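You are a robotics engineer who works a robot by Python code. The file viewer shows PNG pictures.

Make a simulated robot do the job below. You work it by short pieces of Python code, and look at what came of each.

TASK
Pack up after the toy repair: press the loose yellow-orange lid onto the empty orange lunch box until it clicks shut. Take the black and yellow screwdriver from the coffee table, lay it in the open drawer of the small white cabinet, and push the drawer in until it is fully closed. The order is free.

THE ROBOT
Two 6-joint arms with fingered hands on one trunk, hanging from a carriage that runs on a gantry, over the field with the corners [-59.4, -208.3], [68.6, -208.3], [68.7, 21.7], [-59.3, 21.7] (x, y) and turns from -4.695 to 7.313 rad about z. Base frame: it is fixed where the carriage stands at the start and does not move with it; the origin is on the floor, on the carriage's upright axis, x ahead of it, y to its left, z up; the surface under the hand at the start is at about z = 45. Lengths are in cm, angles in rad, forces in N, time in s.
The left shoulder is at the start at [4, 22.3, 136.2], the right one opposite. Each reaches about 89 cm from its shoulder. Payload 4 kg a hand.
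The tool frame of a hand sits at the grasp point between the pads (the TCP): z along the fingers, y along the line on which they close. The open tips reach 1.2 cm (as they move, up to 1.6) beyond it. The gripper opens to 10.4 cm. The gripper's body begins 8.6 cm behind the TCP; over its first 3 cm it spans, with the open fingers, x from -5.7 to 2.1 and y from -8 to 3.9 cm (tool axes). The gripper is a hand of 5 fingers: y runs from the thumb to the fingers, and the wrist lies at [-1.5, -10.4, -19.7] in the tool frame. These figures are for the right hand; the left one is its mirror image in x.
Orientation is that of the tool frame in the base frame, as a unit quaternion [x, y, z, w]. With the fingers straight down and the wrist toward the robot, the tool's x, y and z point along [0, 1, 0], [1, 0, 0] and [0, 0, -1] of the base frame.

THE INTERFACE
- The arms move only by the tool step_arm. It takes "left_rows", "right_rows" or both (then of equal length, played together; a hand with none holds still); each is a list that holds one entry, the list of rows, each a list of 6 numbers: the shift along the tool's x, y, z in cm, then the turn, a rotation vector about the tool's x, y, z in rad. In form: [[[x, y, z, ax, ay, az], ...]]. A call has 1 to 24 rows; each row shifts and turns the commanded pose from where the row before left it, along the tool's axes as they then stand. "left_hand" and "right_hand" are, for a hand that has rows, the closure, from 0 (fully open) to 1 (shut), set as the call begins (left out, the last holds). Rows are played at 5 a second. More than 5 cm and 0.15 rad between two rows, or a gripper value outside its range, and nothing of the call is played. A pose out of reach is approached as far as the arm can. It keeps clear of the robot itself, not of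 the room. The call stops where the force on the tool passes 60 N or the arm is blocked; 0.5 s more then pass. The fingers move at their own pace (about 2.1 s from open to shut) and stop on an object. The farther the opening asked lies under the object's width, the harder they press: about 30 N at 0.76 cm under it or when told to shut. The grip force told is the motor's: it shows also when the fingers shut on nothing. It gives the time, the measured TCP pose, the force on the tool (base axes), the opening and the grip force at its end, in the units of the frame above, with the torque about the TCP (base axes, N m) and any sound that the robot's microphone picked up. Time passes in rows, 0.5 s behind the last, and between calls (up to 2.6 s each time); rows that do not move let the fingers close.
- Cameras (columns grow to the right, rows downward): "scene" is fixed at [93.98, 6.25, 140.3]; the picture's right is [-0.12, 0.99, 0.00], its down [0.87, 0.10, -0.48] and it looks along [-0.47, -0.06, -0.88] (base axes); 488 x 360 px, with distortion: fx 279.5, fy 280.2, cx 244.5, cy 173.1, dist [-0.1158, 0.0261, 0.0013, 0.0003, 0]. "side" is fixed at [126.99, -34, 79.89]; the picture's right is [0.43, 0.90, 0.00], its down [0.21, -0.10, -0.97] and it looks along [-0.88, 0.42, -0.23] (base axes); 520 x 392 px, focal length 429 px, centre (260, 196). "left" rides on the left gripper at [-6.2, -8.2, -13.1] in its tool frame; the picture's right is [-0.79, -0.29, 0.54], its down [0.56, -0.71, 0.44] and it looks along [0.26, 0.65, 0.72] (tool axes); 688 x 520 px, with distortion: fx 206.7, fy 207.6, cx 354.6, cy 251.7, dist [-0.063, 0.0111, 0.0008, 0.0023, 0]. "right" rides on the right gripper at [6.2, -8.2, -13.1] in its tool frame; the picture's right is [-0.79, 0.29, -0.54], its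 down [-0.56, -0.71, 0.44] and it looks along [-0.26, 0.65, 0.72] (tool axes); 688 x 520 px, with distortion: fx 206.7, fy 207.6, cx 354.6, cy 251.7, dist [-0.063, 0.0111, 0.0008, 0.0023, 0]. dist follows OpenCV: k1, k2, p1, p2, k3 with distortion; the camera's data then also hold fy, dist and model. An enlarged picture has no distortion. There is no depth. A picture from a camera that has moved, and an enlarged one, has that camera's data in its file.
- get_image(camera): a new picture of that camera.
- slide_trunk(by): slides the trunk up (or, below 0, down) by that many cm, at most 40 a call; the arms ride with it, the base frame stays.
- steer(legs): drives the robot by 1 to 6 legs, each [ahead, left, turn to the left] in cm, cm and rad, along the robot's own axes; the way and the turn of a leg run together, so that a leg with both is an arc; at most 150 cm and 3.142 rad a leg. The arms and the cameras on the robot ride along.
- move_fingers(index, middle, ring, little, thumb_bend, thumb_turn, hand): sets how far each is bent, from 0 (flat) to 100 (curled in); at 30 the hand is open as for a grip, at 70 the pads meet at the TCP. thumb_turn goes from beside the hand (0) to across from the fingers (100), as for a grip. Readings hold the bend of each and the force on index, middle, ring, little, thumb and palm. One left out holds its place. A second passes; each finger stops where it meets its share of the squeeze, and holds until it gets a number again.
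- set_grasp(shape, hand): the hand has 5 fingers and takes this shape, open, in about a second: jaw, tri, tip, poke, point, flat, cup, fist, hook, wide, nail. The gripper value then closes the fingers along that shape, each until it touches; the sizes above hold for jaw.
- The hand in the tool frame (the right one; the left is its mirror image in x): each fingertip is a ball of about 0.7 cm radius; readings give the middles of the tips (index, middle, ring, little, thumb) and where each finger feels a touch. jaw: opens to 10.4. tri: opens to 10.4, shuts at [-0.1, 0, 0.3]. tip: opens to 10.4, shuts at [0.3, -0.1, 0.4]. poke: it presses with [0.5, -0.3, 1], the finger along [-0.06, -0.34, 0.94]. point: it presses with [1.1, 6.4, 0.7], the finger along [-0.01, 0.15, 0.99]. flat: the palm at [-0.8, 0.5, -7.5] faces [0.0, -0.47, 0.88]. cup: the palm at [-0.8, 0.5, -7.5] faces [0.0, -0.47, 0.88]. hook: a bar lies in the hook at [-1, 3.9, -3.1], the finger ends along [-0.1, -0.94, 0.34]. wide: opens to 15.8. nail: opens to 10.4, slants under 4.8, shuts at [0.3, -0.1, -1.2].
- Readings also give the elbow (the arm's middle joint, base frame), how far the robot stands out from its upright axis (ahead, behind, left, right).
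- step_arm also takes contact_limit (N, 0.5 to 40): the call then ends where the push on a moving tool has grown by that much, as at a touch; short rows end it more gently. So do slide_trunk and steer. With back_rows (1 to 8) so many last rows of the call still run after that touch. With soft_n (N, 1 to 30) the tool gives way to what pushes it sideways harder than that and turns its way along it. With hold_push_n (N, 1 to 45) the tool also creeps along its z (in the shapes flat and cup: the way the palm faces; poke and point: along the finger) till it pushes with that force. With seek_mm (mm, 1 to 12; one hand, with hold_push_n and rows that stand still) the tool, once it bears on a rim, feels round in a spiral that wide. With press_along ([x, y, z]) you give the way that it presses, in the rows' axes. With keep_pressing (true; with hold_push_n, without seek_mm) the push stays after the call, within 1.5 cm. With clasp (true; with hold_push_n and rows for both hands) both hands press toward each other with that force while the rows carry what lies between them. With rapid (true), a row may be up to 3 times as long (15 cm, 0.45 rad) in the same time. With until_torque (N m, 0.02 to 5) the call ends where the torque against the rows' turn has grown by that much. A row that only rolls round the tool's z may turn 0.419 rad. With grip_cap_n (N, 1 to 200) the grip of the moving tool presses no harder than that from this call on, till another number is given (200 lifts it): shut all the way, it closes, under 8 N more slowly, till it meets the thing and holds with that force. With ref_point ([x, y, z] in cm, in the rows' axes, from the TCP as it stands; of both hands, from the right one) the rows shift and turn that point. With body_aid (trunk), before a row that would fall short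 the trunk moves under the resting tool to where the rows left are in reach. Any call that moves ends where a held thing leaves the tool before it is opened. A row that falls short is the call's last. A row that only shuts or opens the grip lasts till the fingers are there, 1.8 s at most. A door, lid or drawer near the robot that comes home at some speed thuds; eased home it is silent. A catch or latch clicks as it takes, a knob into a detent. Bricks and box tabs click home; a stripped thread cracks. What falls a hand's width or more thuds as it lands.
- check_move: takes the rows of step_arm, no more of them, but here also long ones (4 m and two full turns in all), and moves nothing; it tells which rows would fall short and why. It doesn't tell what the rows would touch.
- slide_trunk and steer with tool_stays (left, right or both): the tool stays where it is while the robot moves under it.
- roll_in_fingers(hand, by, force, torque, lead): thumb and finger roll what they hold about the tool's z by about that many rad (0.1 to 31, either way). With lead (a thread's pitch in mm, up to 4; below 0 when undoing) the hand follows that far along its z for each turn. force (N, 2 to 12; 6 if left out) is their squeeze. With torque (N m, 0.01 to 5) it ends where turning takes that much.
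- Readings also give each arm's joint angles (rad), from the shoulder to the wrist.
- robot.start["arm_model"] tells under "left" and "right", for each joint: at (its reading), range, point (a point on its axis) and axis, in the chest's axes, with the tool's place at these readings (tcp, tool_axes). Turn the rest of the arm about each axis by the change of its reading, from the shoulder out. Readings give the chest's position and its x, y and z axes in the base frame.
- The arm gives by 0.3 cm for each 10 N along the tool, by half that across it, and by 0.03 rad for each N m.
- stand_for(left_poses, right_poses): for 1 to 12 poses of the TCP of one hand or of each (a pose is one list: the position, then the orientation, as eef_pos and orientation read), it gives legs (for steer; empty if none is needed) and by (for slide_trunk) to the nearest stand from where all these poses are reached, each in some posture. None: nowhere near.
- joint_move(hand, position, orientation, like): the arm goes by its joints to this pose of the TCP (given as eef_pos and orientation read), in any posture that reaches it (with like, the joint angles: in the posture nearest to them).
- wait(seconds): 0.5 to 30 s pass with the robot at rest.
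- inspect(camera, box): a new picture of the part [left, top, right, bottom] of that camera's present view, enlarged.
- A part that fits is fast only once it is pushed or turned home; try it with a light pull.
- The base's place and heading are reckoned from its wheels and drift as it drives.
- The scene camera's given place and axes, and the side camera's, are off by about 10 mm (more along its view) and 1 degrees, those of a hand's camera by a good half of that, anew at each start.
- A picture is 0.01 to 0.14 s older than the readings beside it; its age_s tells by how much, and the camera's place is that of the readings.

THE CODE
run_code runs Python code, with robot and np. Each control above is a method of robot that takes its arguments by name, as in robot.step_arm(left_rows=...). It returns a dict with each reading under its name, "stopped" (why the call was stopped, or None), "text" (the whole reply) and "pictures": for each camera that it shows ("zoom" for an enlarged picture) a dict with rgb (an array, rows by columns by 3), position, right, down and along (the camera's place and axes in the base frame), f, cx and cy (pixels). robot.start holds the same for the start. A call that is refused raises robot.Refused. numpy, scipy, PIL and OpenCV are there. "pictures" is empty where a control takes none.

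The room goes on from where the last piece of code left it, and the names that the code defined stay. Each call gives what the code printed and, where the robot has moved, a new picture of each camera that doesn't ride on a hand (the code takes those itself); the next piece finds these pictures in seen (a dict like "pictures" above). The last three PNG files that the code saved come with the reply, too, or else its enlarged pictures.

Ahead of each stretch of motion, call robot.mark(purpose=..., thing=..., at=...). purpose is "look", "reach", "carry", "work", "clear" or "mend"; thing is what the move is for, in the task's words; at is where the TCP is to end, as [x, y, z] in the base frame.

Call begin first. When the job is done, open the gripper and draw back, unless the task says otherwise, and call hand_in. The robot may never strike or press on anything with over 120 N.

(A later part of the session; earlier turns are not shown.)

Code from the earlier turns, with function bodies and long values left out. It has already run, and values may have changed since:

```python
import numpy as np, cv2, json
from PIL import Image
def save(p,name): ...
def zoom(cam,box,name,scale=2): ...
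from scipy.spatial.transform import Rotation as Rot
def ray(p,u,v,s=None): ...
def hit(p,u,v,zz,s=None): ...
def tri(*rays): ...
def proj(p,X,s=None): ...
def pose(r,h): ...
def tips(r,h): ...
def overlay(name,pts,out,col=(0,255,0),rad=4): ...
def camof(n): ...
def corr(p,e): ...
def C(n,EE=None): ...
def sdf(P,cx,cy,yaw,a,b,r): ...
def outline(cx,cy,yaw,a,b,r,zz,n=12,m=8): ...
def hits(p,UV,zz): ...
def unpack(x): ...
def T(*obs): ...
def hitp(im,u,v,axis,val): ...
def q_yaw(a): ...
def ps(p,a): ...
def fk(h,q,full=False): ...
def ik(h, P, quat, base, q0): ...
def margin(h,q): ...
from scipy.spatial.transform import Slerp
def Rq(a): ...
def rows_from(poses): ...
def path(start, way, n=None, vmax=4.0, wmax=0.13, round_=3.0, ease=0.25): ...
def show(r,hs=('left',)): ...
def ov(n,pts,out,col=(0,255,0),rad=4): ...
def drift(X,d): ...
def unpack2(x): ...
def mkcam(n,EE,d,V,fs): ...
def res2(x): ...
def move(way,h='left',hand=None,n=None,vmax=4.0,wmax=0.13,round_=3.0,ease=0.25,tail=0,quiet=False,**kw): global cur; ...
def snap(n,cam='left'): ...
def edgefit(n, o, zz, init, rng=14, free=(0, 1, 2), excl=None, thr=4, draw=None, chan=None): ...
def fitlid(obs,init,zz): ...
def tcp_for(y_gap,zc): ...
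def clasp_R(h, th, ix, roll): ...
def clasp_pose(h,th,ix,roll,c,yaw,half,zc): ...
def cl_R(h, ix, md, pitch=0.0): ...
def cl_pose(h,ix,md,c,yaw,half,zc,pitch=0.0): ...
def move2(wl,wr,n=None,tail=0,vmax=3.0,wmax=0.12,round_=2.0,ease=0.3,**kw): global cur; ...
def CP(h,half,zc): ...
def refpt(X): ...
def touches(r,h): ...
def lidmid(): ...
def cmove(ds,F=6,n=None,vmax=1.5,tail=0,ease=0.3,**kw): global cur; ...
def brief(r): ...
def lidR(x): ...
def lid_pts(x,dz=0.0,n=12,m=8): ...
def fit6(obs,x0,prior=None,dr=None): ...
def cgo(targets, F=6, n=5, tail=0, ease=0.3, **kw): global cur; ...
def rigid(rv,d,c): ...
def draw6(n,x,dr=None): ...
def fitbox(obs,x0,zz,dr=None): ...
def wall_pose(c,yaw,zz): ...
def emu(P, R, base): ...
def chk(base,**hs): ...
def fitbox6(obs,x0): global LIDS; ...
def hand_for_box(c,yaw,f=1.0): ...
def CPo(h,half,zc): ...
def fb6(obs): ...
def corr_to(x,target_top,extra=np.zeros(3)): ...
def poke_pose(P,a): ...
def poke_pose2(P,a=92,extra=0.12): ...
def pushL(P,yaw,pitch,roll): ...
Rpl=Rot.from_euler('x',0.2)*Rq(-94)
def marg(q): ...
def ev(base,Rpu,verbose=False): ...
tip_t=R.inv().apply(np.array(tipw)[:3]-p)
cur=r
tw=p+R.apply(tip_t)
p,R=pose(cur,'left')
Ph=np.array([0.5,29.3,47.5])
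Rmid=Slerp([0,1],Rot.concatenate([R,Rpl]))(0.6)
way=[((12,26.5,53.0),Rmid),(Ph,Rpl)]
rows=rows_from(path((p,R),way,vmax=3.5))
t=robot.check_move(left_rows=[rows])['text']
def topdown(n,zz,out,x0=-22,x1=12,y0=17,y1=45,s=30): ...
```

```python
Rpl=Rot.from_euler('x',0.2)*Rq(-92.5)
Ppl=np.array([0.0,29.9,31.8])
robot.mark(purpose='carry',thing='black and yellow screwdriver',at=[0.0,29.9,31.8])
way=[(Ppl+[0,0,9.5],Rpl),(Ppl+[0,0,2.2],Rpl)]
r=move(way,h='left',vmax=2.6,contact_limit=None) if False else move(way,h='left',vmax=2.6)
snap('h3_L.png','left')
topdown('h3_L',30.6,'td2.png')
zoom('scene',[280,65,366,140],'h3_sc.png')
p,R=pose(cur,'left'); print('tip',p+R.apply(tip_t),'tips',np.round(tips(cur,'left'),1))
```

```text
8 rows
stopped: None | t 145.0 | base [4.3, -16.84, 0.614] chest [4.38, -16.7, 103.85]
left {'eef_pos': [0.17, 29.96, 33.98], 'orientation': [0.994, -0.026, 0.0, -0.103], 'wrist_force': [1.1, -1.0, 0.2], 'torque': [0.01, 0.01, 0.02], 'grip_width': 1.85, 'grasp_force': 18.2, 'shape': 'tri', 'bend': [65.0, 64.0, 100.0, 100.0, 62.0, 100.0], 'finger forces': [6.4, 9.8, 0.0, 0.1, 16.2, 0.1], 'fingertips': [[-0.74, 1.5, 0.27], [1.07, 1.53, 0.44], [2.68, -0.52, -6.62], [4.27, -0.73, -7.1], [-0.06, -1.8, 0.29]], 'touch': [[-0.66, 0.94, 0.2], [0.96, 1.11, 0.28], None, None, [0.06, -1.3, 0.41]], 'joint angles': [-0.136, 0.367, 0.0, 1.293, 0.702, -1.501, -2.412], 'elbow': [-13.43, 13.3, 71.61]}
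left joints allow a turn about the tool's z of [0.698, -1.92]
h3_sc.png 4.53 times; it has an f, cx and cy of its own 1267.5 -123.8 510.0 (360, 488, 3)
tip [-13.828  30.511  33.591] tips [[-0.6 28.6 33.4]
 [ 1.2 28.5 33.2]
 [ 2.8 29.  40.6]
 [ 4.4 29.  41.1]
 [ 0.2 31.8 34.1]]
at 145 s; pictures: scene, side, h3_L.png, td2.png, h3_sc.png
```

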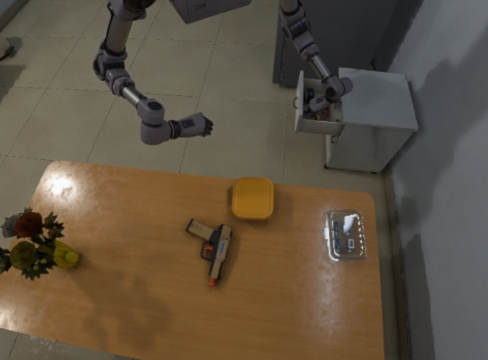

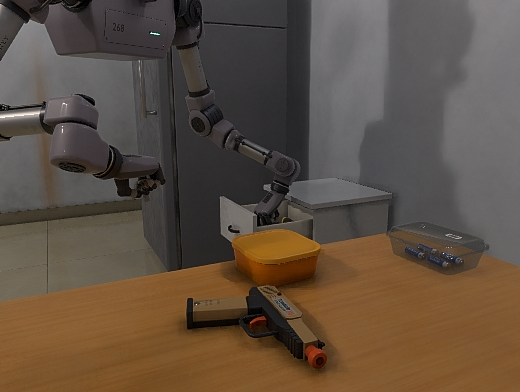

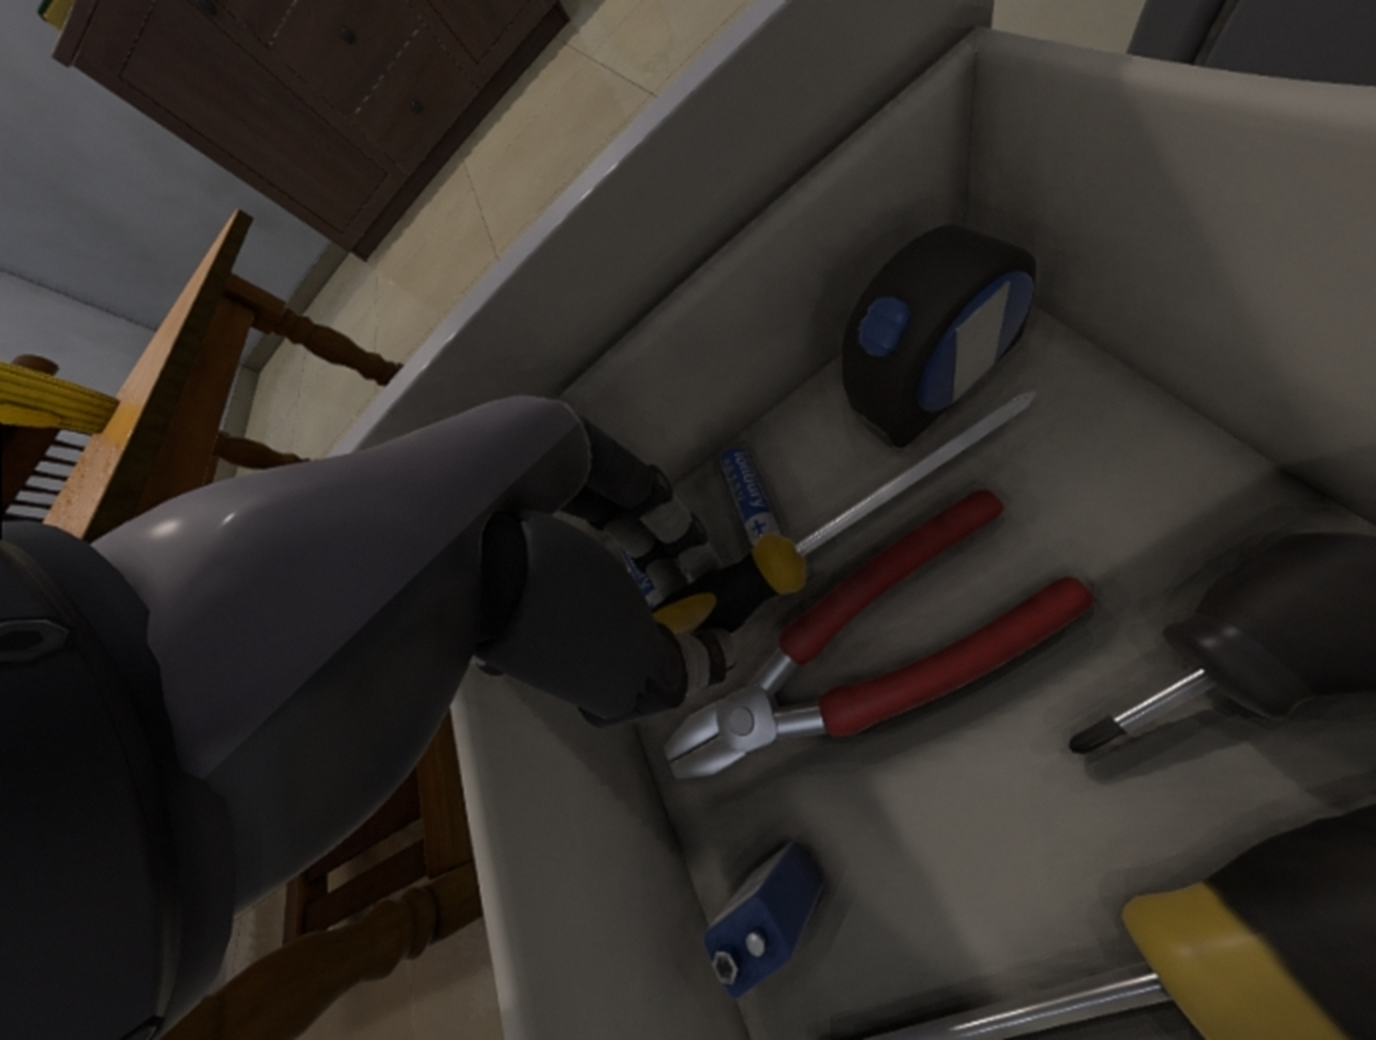

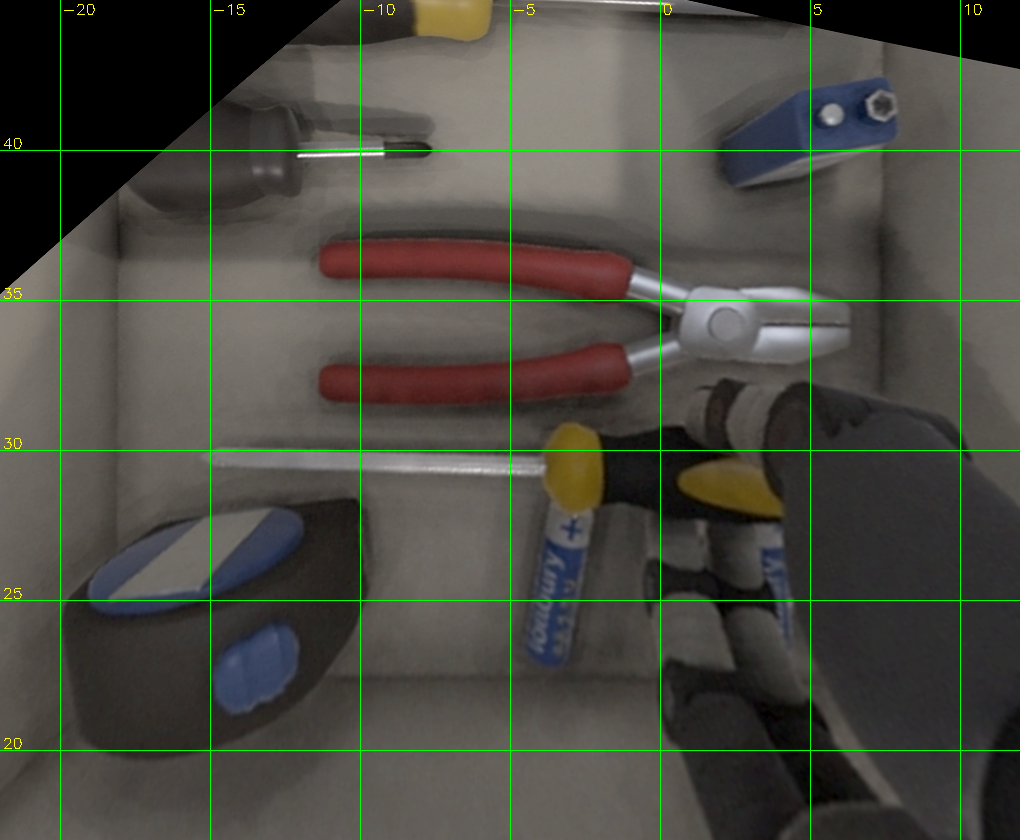

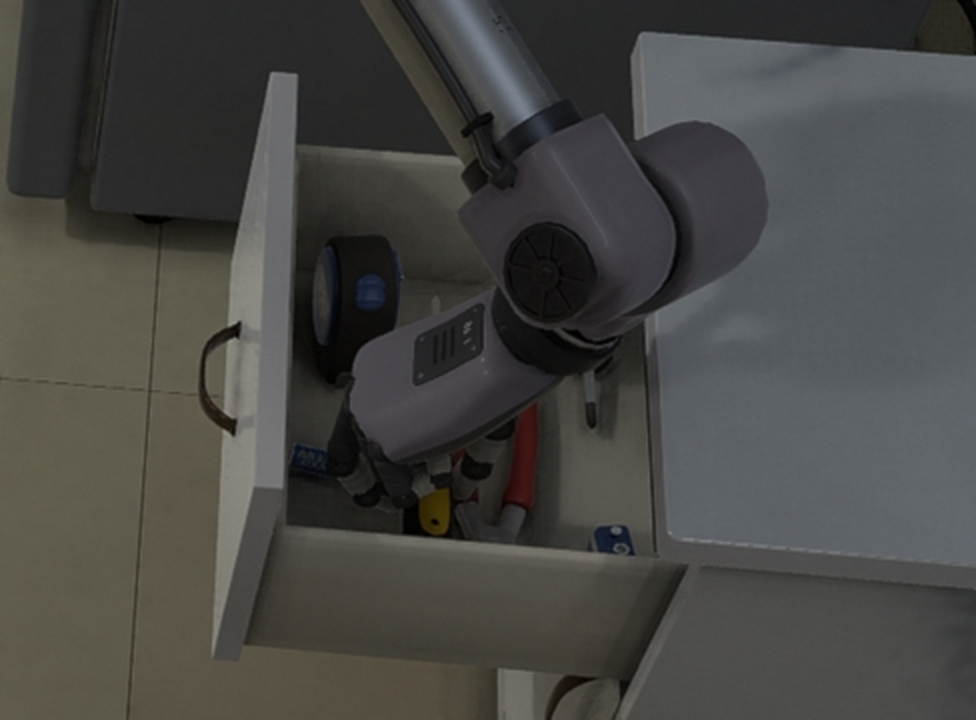

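```python
p,R=pose(cur,'left')
way=[(p+[-0.1,-0.3,-0.9],R),(p+[-0.1,-0.3,-2.45],R)]
r=move(way,h='left',n=7,round_=0,ease=0.1,contact_limit=3)
print(r['text'][:200])
snap('h4_L.png','left')
topdown('h4_L',31.2,'td3.png')
```

```text
7 rows
stopped: None | t 146.9 | base [4.3, -16.84, 0.614] chest [4.38, -16.7, 103.85]
left {'eef_pos': [0.0, 29.74, 31.65], 'orientation': [0.994, -0.025, 0.0, -0.103], 'wrist_force': [-1.2, 0.1, -0.8], 'torque': [0.02, 0.0, 0.0], 'grip_width': 1.85, 'grasp_force': 17.8, 'shape': 'tri', 'bend': [65.0, 64.0, 100.0, 100.0, 62.0, 100.0], 'finger forces': [6.5, 10.4, 0.1, 0.0, 16.8, 0.1], 'fingertips': [[-0.74, 1.5, 0.27], [0.97, 1.54, 0.29], [2.68, -0.52, -6.62], [4.27, -0.73, -7.1], [-0.06, -1.8, 0.29]], 'touch': [[-0.61, 0.98, 0.23], [1.03, 1.1, 0.18], None, None, [0.1, -1.41, 0.4]], 'joint angles': [-0.093, 0.337, 0.0, 1.166, 0.675, -1.438, -2.47], 'elbow': [-11.77, 13.05, 70.99]}
left joints allow a turn about the tool's z of [0.698, -1.92]
clock: 146.9
left_eef_pos: [0.0, 29.74, 31.65]
left_orientation: [0.994, -0.025, 0.0, -0.103]
left_wrist_force: [-1.2, 0.1, -0.8]
left_torque: [0.02, 0.0, 0.0]
left_grip_width: 1.85
left_grasp_force:
at 147 s; pictures: scene, side, h4_L.png, td3.png
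```

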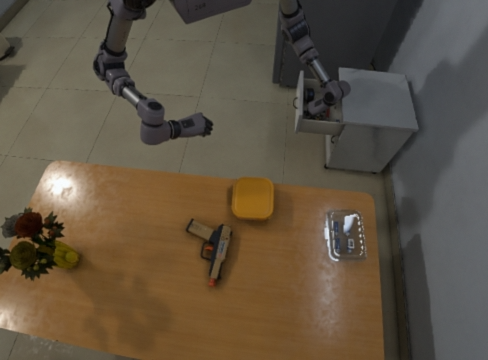

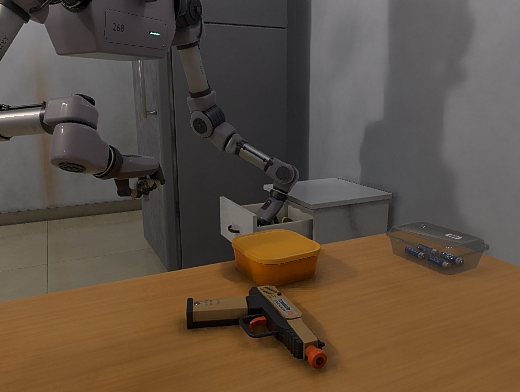

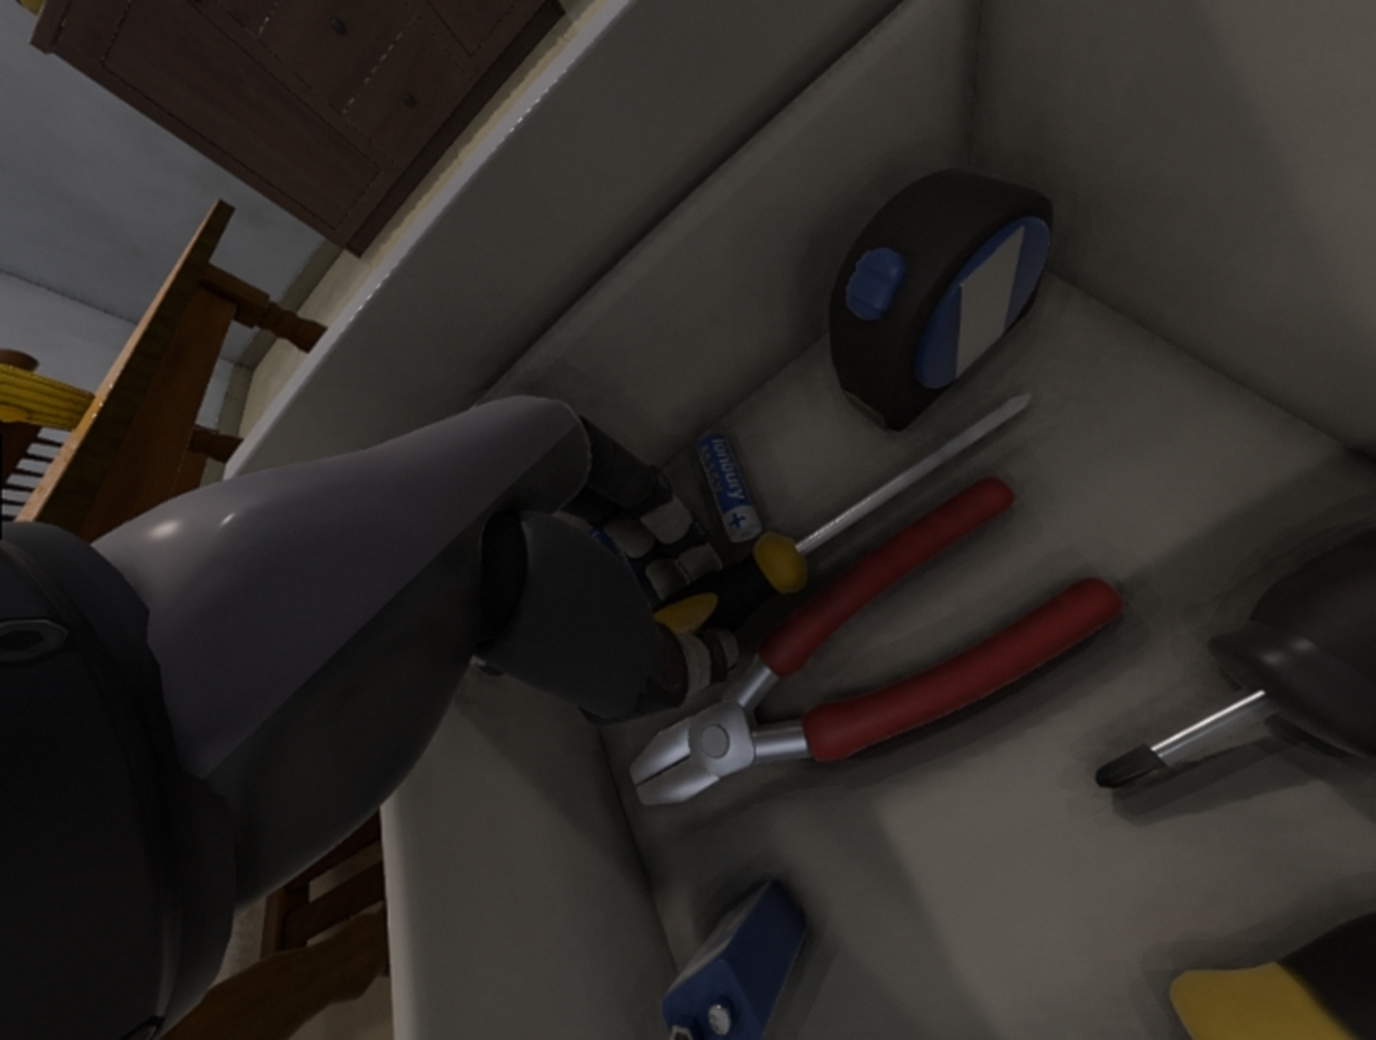

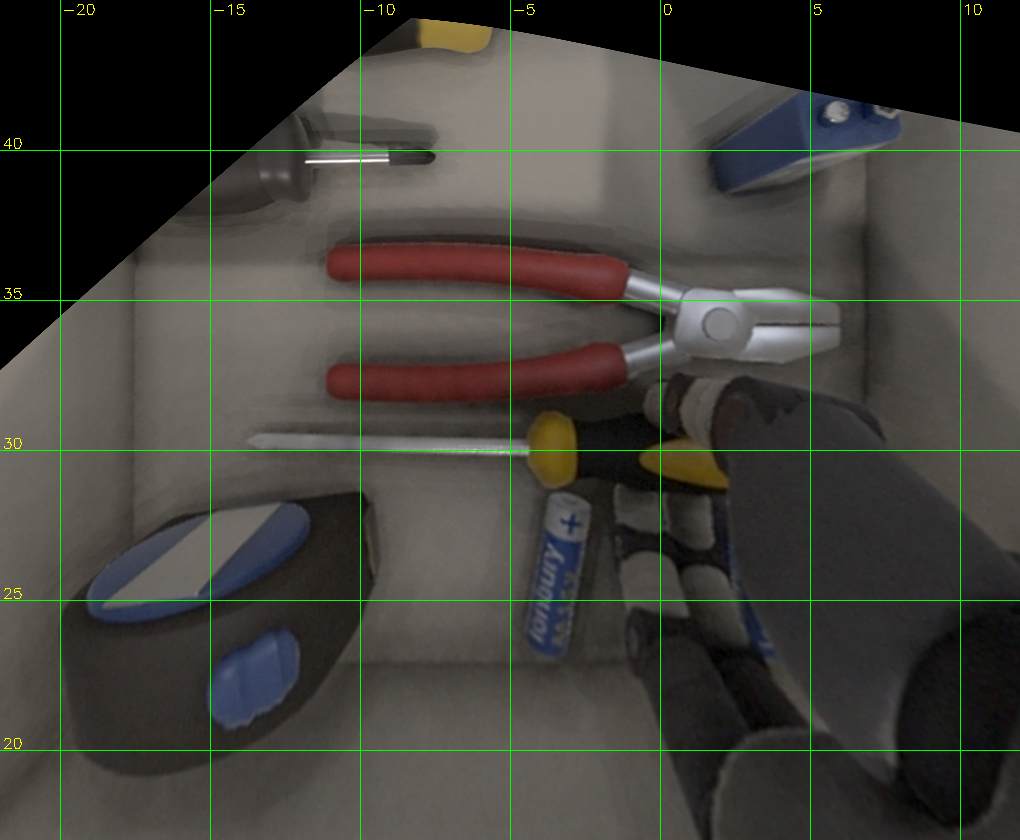

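```python
p,R=pose(cur,'left')
r=move([(p+[0,0,-0.75],R)],h='left',n=4,ease=0.01,contact_limit=2.5)
snap('h5_L.png','left')
```

```text
4 rows
stopped: stopped in row 2 (left hand): the force on the tool changed by as much as was asked; the commanded pose now lies on the row's line, as far along as the tool got | t 147.8 | base [4.3, -16.84, 0.614] chest [4.38, -16.69, 103.84]
left {'eef_pos': [-0.01, 29.77, 31.39], 'orientation': [0.994, -0.025, 0.0, -0.103], 'wrist_force': [0.0, 0.3, 0.8], 'torque': [0.01, 0.01, 0.0], 'grip_width': 1.88, 'grasp_force': 18.1, 'shape': 'tri', 'bend': [65.0, 65.0, 100.0, 100.0, 62.0, 100.0], 'finger forces': [6.5, 10.6, 0.0, 0.0, 17.2, 0.1], 'fingertips': [[-0.7, 1.36, 0.27], [0.97, 1.54, 0.29], [2.68, -0.52, -6.62], [4.27, -0.73, -7.1], [-0.06, -1.8, 0.29]], 'touch': [[-0.58, 1.01, 0.17], [1.02, 1.19, 0.28], None, None, [0.12, -1.42, 0.4]], 'joint angles': [-0.089, 0.335, 0.0, 1.161, 0.674, -1.435, -2.473], 'elbow': [-11.33, 13.04, 71.0]}
left joints allow a turn about the tool's z of [0.698, -1.92]
stopped in row 2 (left hand) the force on the tool changed by as much as was asked; the commanded pose now lies on the row's line, as far along as the tool got
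at 148 s; pictures: scene, side, h5_L.png
```

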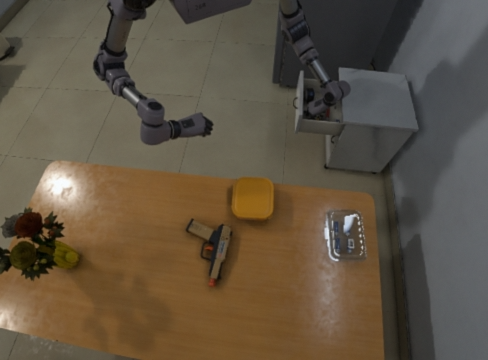

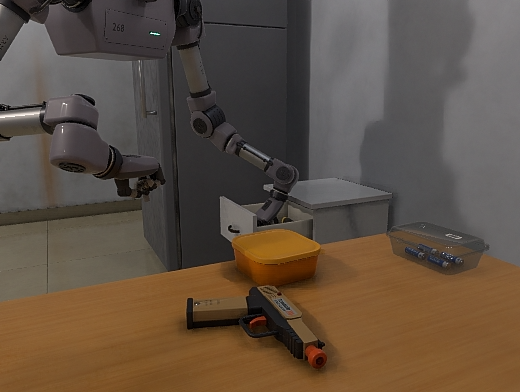

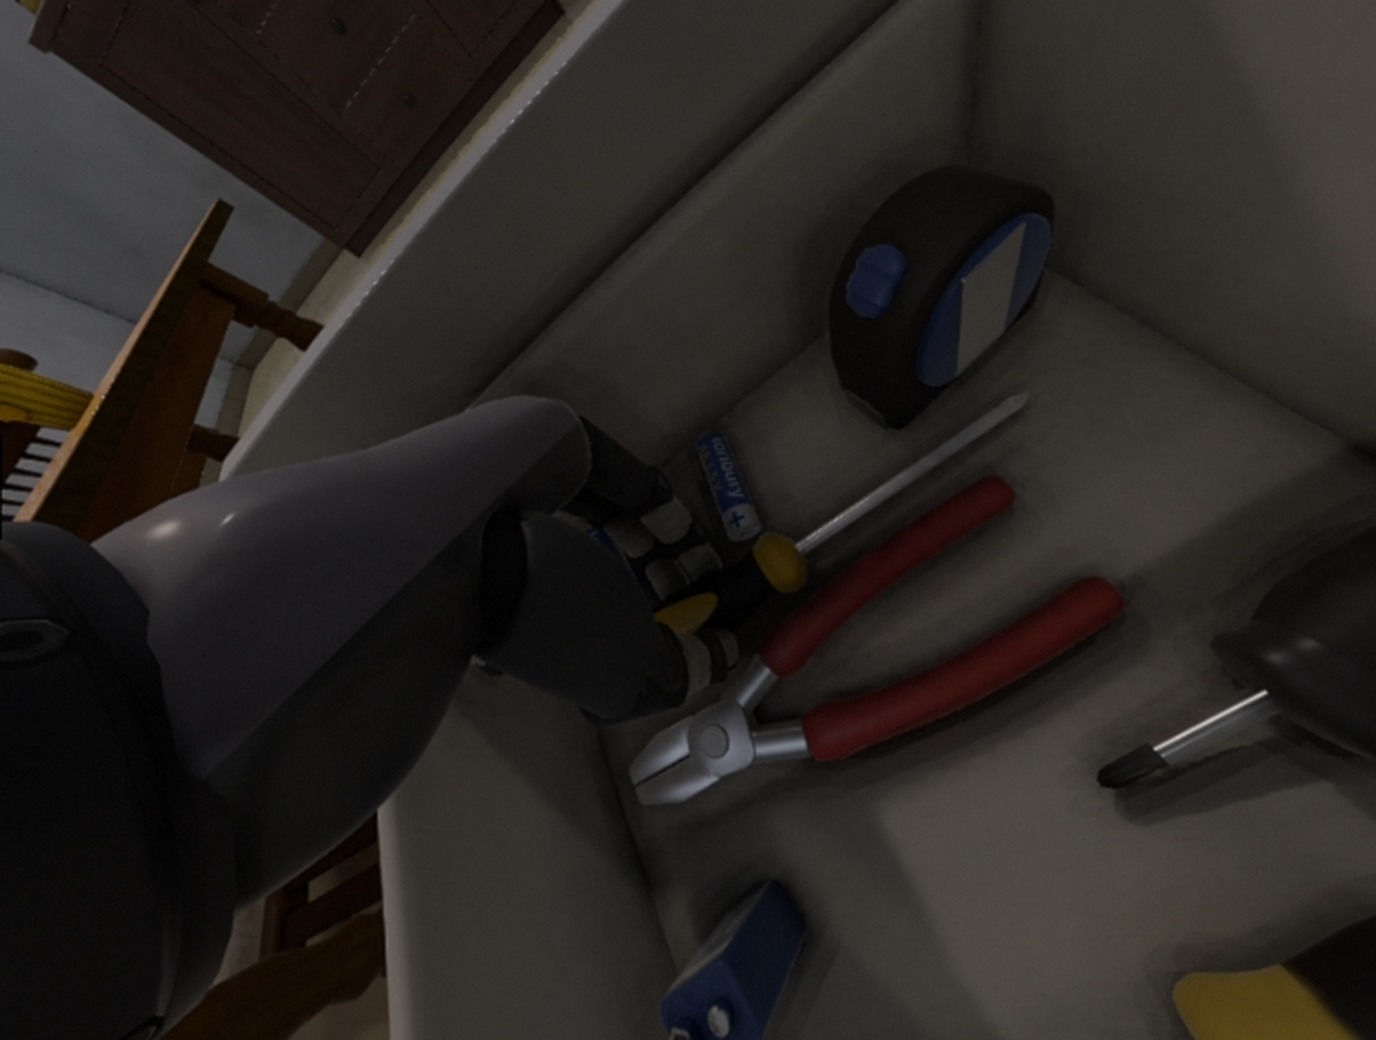

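```python
p,R=pose(cur,'left')
Pout=np.array([-0.3,29.0,46.5])
robot.mark(purpose='clear',thing='black and yellow screwdriver',at=[float(x) for x in Pout])
dz=[0.0,0.15,0.3,0.6,1.5,3.2,5.8,8.8,11.8,14.0,15.1]
pp=[(p,R)]+[(p+np.array([(Pout[0]-p[0]),(Pout[1]-p[1]),0])*max(0,(d-3.2)/(15.1-3.2))+[0,0,d],R) for d in dz]
r=robot.step_arm(left_rows=[rows_from(pp)],left_hand=0.68); cur=r; show(r,('left',))
snap('h6_L.png','left')
topdown('h6_L',30.8,'td4.png')
```

```text
stopped: None | t 151.3 | base [4.3, -16.84, 0.614] chest [4.38, -16.69, 103.85]
left {'eef_pos': [-0.28, 29.12, 46.7], 'orientation': [0.995, -0.023, 0.0, -0.1], 'wrist_force': [-0.6, 0.2, -0.1], 'torque': [-0.03, 0.0, 0.04], 'grip_width': 3.34, 'grasp_force': 0.1, 'shape': 'tri', 'bend': [58.0, 57.0, 95.0, 96.0, 58.0, 100.0], 'finger forces': [0.0, 0.0, 0.0, 0.0, 0.1, 0.1], 'fingertips': [[-0.78, 2.38, 0.49], [0.96, 2.38, 0.35], [2.57, -0.69, -5.45], [4.2, -1.0, -6.16], [0.02, -2.48, 0.29]], 'joint angles': [-0.367, 0.609, 0.0, 1.874, 0.958, -1.672, -2.054], 'elbow': [-22.23, 16.03, 76.39]}
left joints allow a turn about the tool's z of [0.524, -5.061]
at 151 s; pictures: scene, side, h6_L.png, td4.png
```

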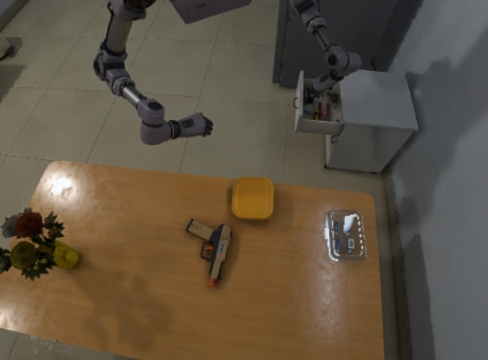

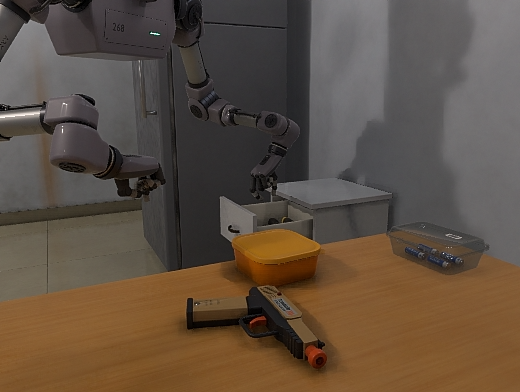

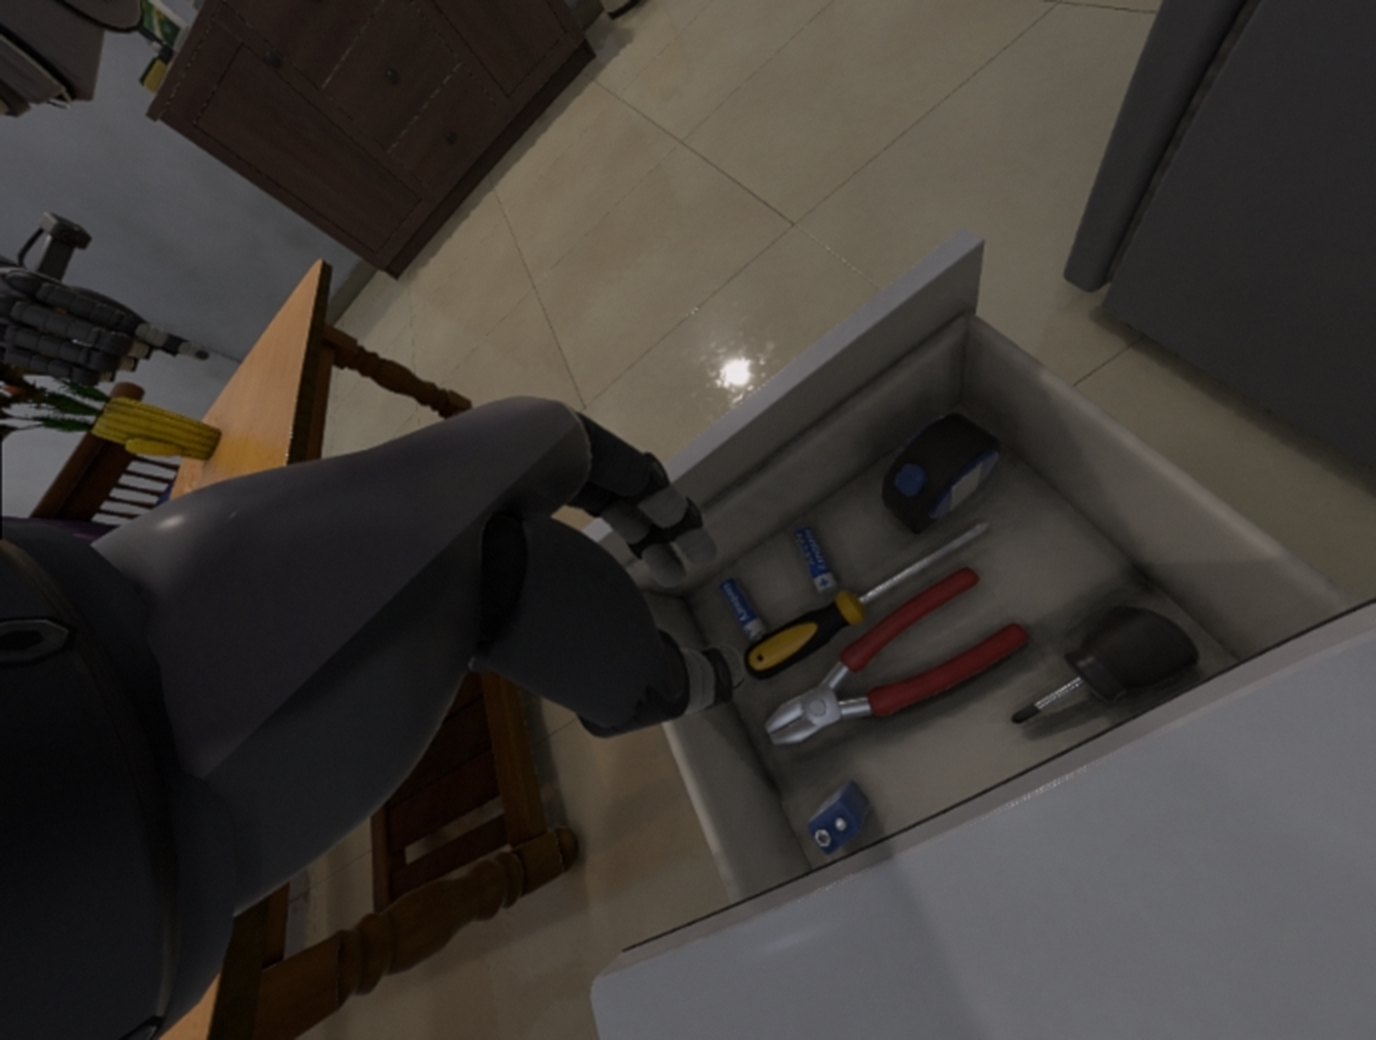

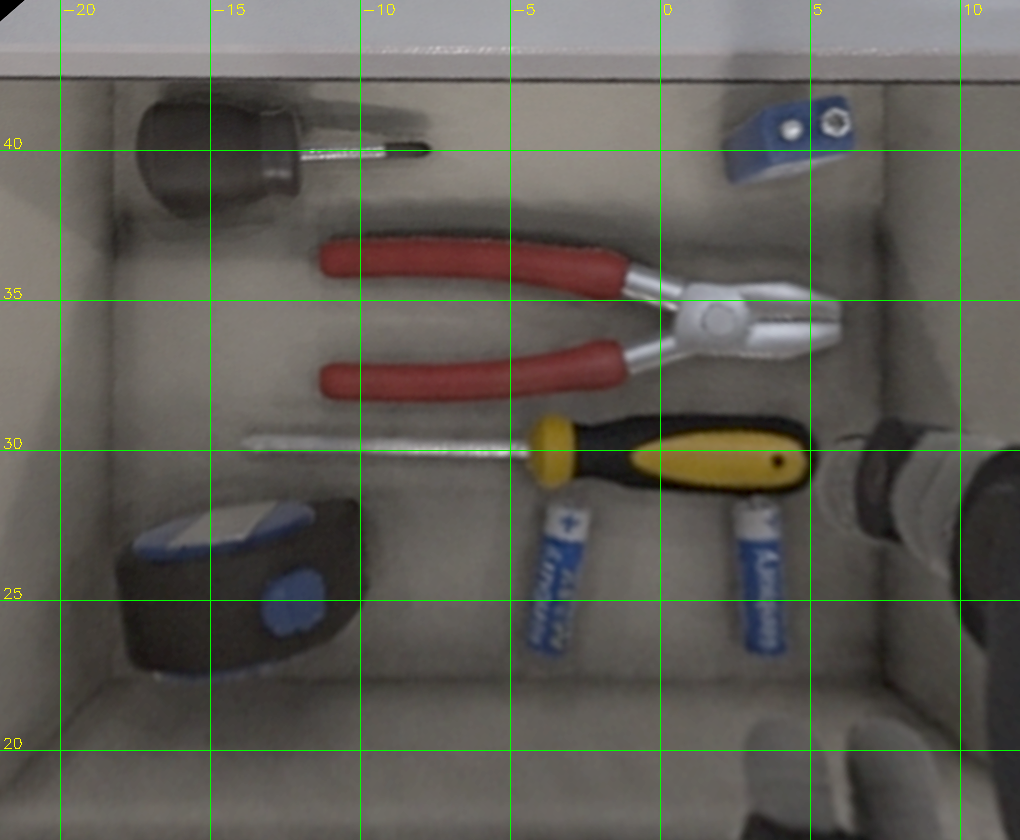

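```python
p,R=pose(cur,'left')
Rpu=Rot.from_euler('x',1.0)*Rq(-78)
tipL=np.array([-0.5,-0.3,1.0])
def tcp_tip(P): return np.array(P)-Rpu.apply(tipL)
Ppre=tcp_tip((-5.6,18.6,39.3)); Pend=tcp_tip((-5.6,42.0,39.3))
print(Ppre,Rpu.apply([0.06,-0.34,0.94]))
S=Slerp([0,1],Rot.concatenate([R,Rpu]))
way=[((-3.5,20.0,47.3),S(0.45)),((-5.2,15.4,45.0),S(0.75)),((Ppre[0],15.4,40.3),Rpu),(Ppre,Rpu)]
pp=path((p,R),way,vmax=3.2,round_=2.0)
for P_,R_ in pp:
    pts=P_+R_.apply([tipL,[0,4.1,-4],[3,3.5,-1.9],[0,-5.5,-6],[0,3.9,-9]])
    print(np.round(P_,1),np.round(pts[:,1:],1).tolist())
rows=rows_from(pp+[(Pend,Rpu)])
print(len(rows),robot.check_move(left_rows=[rows])['text'][:600])
b=cur['robot x, y, heading']
for P_ in ((Ppre[0],15.4,40.3),Pend):
    q,e,pts=ik('left',P_,Rpu.as_quat(),(b[0],b[1],b[2],103.85),cur['left_joint angles']); print(np.round(q,2),e,np.round(pts[3]),np.round(pts[5]))
zoom('side',[205,165,405,275],'c0_sd.png')
```

```text
[-5.049 17.656 39.681] [-0.012  0.977 -0.218]
[-0.3 29.1 46.7] [[29.6, 45.8], [24.3, 49.8], [25.2, 47.9], [33.3, 53.7], [23.5, 54.7]]
[-0.5 28.5 46.7] [[29.1, 45.8], [23.6, 49.7], [24.6, 47.8], [32.6, 53.8], [22.7, 54.7]]
[-1.1 26.8 46.9] [[27.3, 46.0], [21.7, 49.5], [22.8, 47.7], [30.3, 54.2], [20.4, 54.3]]
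[-2.1 24.  47. ] [[24.6, 46.2], [18.6, 49.1], [20.0, 47.5], [26.7, 54.7], [16.9, 53.8]]
[-3.1 21.1 47.2] [[21.8, 46.4], [15.5, 48.6], [17.2, 47.3], [22.9, 55.1], [13.2, 53.1]]
[-4.1 18.5 46.6] [[19.3, 45.9], [12.8, 47.3], [14.8, 46.2], [19.3, 54.6], [10.0, 51.5]]
[-4.9 16.3 45.3] [[17.1, 44.8], [10.6, 45.4], [12.7, 44.7], [16.1, 53.4], [7.3, 49.2]]
[-5.1 15.4 43.1] [[16.3, 42.6], [9.7, 42.6], [12.0, 42.1], [14.2, 51.1], [6.0, 45.9]]
[-5.1 15.8 40.7] [[16.8, 40.3], [10.3, 39.6], [12.7, 39.4], [13.9, 48.5], [6.2, 42.6]]
[-5.  17.1 39.9] [[18.0, 39.5], [11.5, 38.6], [14.0, 38.5], [14.9, 47.6], [7.4, 41.5]]
[-5.  17.7 39.7] [[18.6, 39.3], [12.1, 38.5], [14.5, 38.4], [15.5, 47.4], [8.0, 41.3]]
11 every row is in reach
left fingertips at the last pose, as now bent (base frame): [[-5.4, 40.0, 37.3], [-3.6, 40.2, 37.6], [-2.7, 37.0, 43.6], [-1.2, 36.8, 44.5], [-5.6, 42.6, 41.5]]
[-0.86 -0.16  0.    1.77 -0.49 -0.62 -1.82] 1.8789993080301433e-11 [-21. -14.  79.] [-6.  4. 60.]
[-0.48  0.43  0.    1.55  0.12 -0.77 -1.86] 9.748425340929628e-13 [-23.   9.  75.] [-6. 30. 59.]
c0_sd.png 2.60 times; it has an f, cx and cy of its own 1114.9 143.0 133.6 (392, 520, 3)
at 151 s; pictures: scene, side, c0_sd.png
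```

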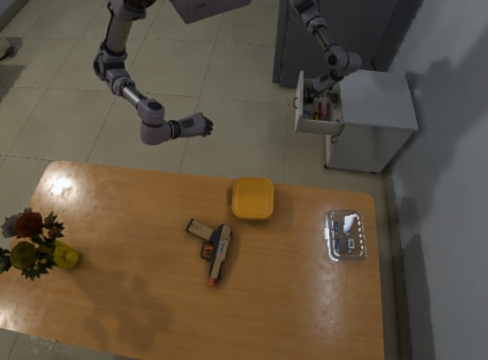

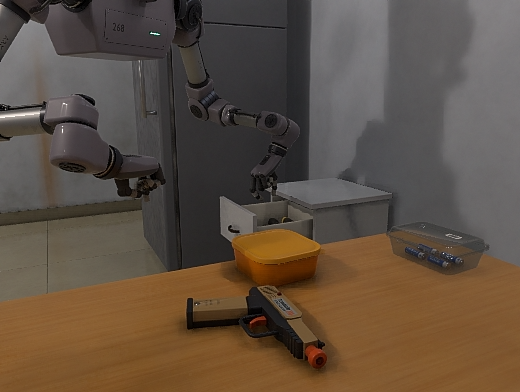

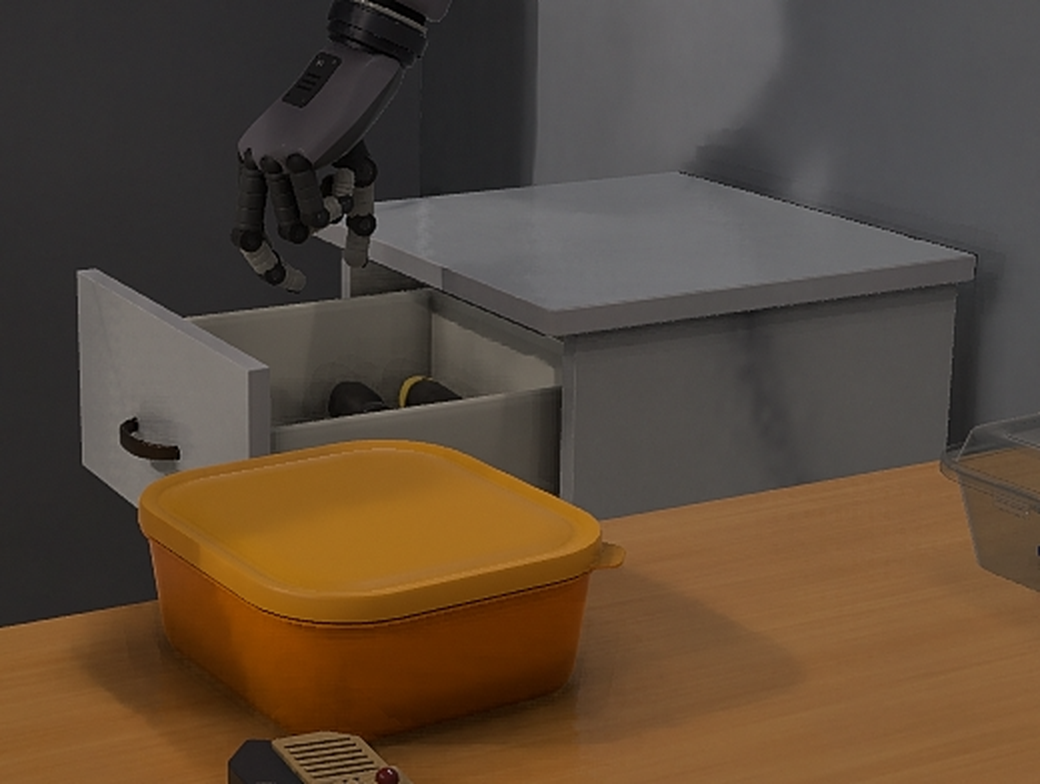

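```python
robot.mark(purpose='reach',thing='open drawer of the small white cabinet',at=[float(x) for x in Ppre])
r=robot.set_grasp(shape='poke',hand='left'); cur=r; show(r,('left',))
r=move(way,h='left',vmax=3.2,round_=2.0)
zoom('side',[185,150,325,255],'c1_sd.png')
zoom('scene',[265,55,375,160],'c1_sc.png')
snap('c1_L.png','left')
```

```text
stopped: None | t 152.9 | base [4.3, -16.84, 0.614] chest [4.38, -16.69, 103.85]
left {'eef_pos': [-0.3, 29.12, 46.67], 'orientation': [0.995, -0.023, 0.0, -0.1], 'wrist_force': [-0.1, -0.2, -1.2], 'torque': [-0.04, 0.0, 0.04], 'grip_width': 0.0, 'grasp_force': 0.0, 'shape': 'poke', 'bend': [71.0, 92.0, 93.0, 92.0, 100.0, 94.0], 'finger forces': [0.0, 0.0, 0.0, 0.1, 0.0, 0.0], 'fingertips': [[-0.58, 0.31, 0.35], [1.01, -0.35, -4.5], [2.64, -0.76, -5.32], [4.28, -0.97, -5.55], [-1.12, -0.03, -3.78]], 'joint angles': [-0.365, 0.609, 0.0, 1.874, 0.96, -1.672, -2.056], 'elbow': [-22.23, 16.03, 76.39]}
10 rows
stopped: None | t 155.4 | base [4.3, -16.84, 0.614] chest [4.39, -16.71, 103.85]
left {'eef_pos': [-4.98, 17.67, 39.47], 'orientation': [0.873, 0.093, 0.052, -0.477], 'wrist_force': [0.3, 0.6, -0.4], 'torque': [-0.03, -0.02, -0.01], 'grip_width': 0.0, 'grasp_force': 0.0, 'shape': 'poke', 'bend': [71.0, 93.0, 95.0, 96.0, 100.0, 100.0], 'finger forces': [0.0, 0.1, 0.0, 0.1, 0.0, 0.0], 'fingertips': [[-0.54, -0.11, 0.27], [1.05, -0.35, -4.69], [2.61, -0.67, -5.51], [4.16, -1.04, -6.1], [-0.65, -0.41, -4.1]], 'joint angles': [-0.819, -0.096, 0.0, 1.747, -0.443, -0.634, -1.796], 'elbow': [-21.72, -12.37, 78.12]}
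left joints allow a turn about the tool's z of [0.349, -0.349]
c1_sd.png 3.71 times; it has an f, cx and cy of its own 1592.6 278.6 171.9 (392, 520, 3)
c1_sc.png 3.25 times; it has an f, cx and cy of its own 908.7 -11.9 402.1 (360, 488, 3)
at 155 s; pictures: scene, side, c1_sd.png, c1_sc.png, c1_L.png
```

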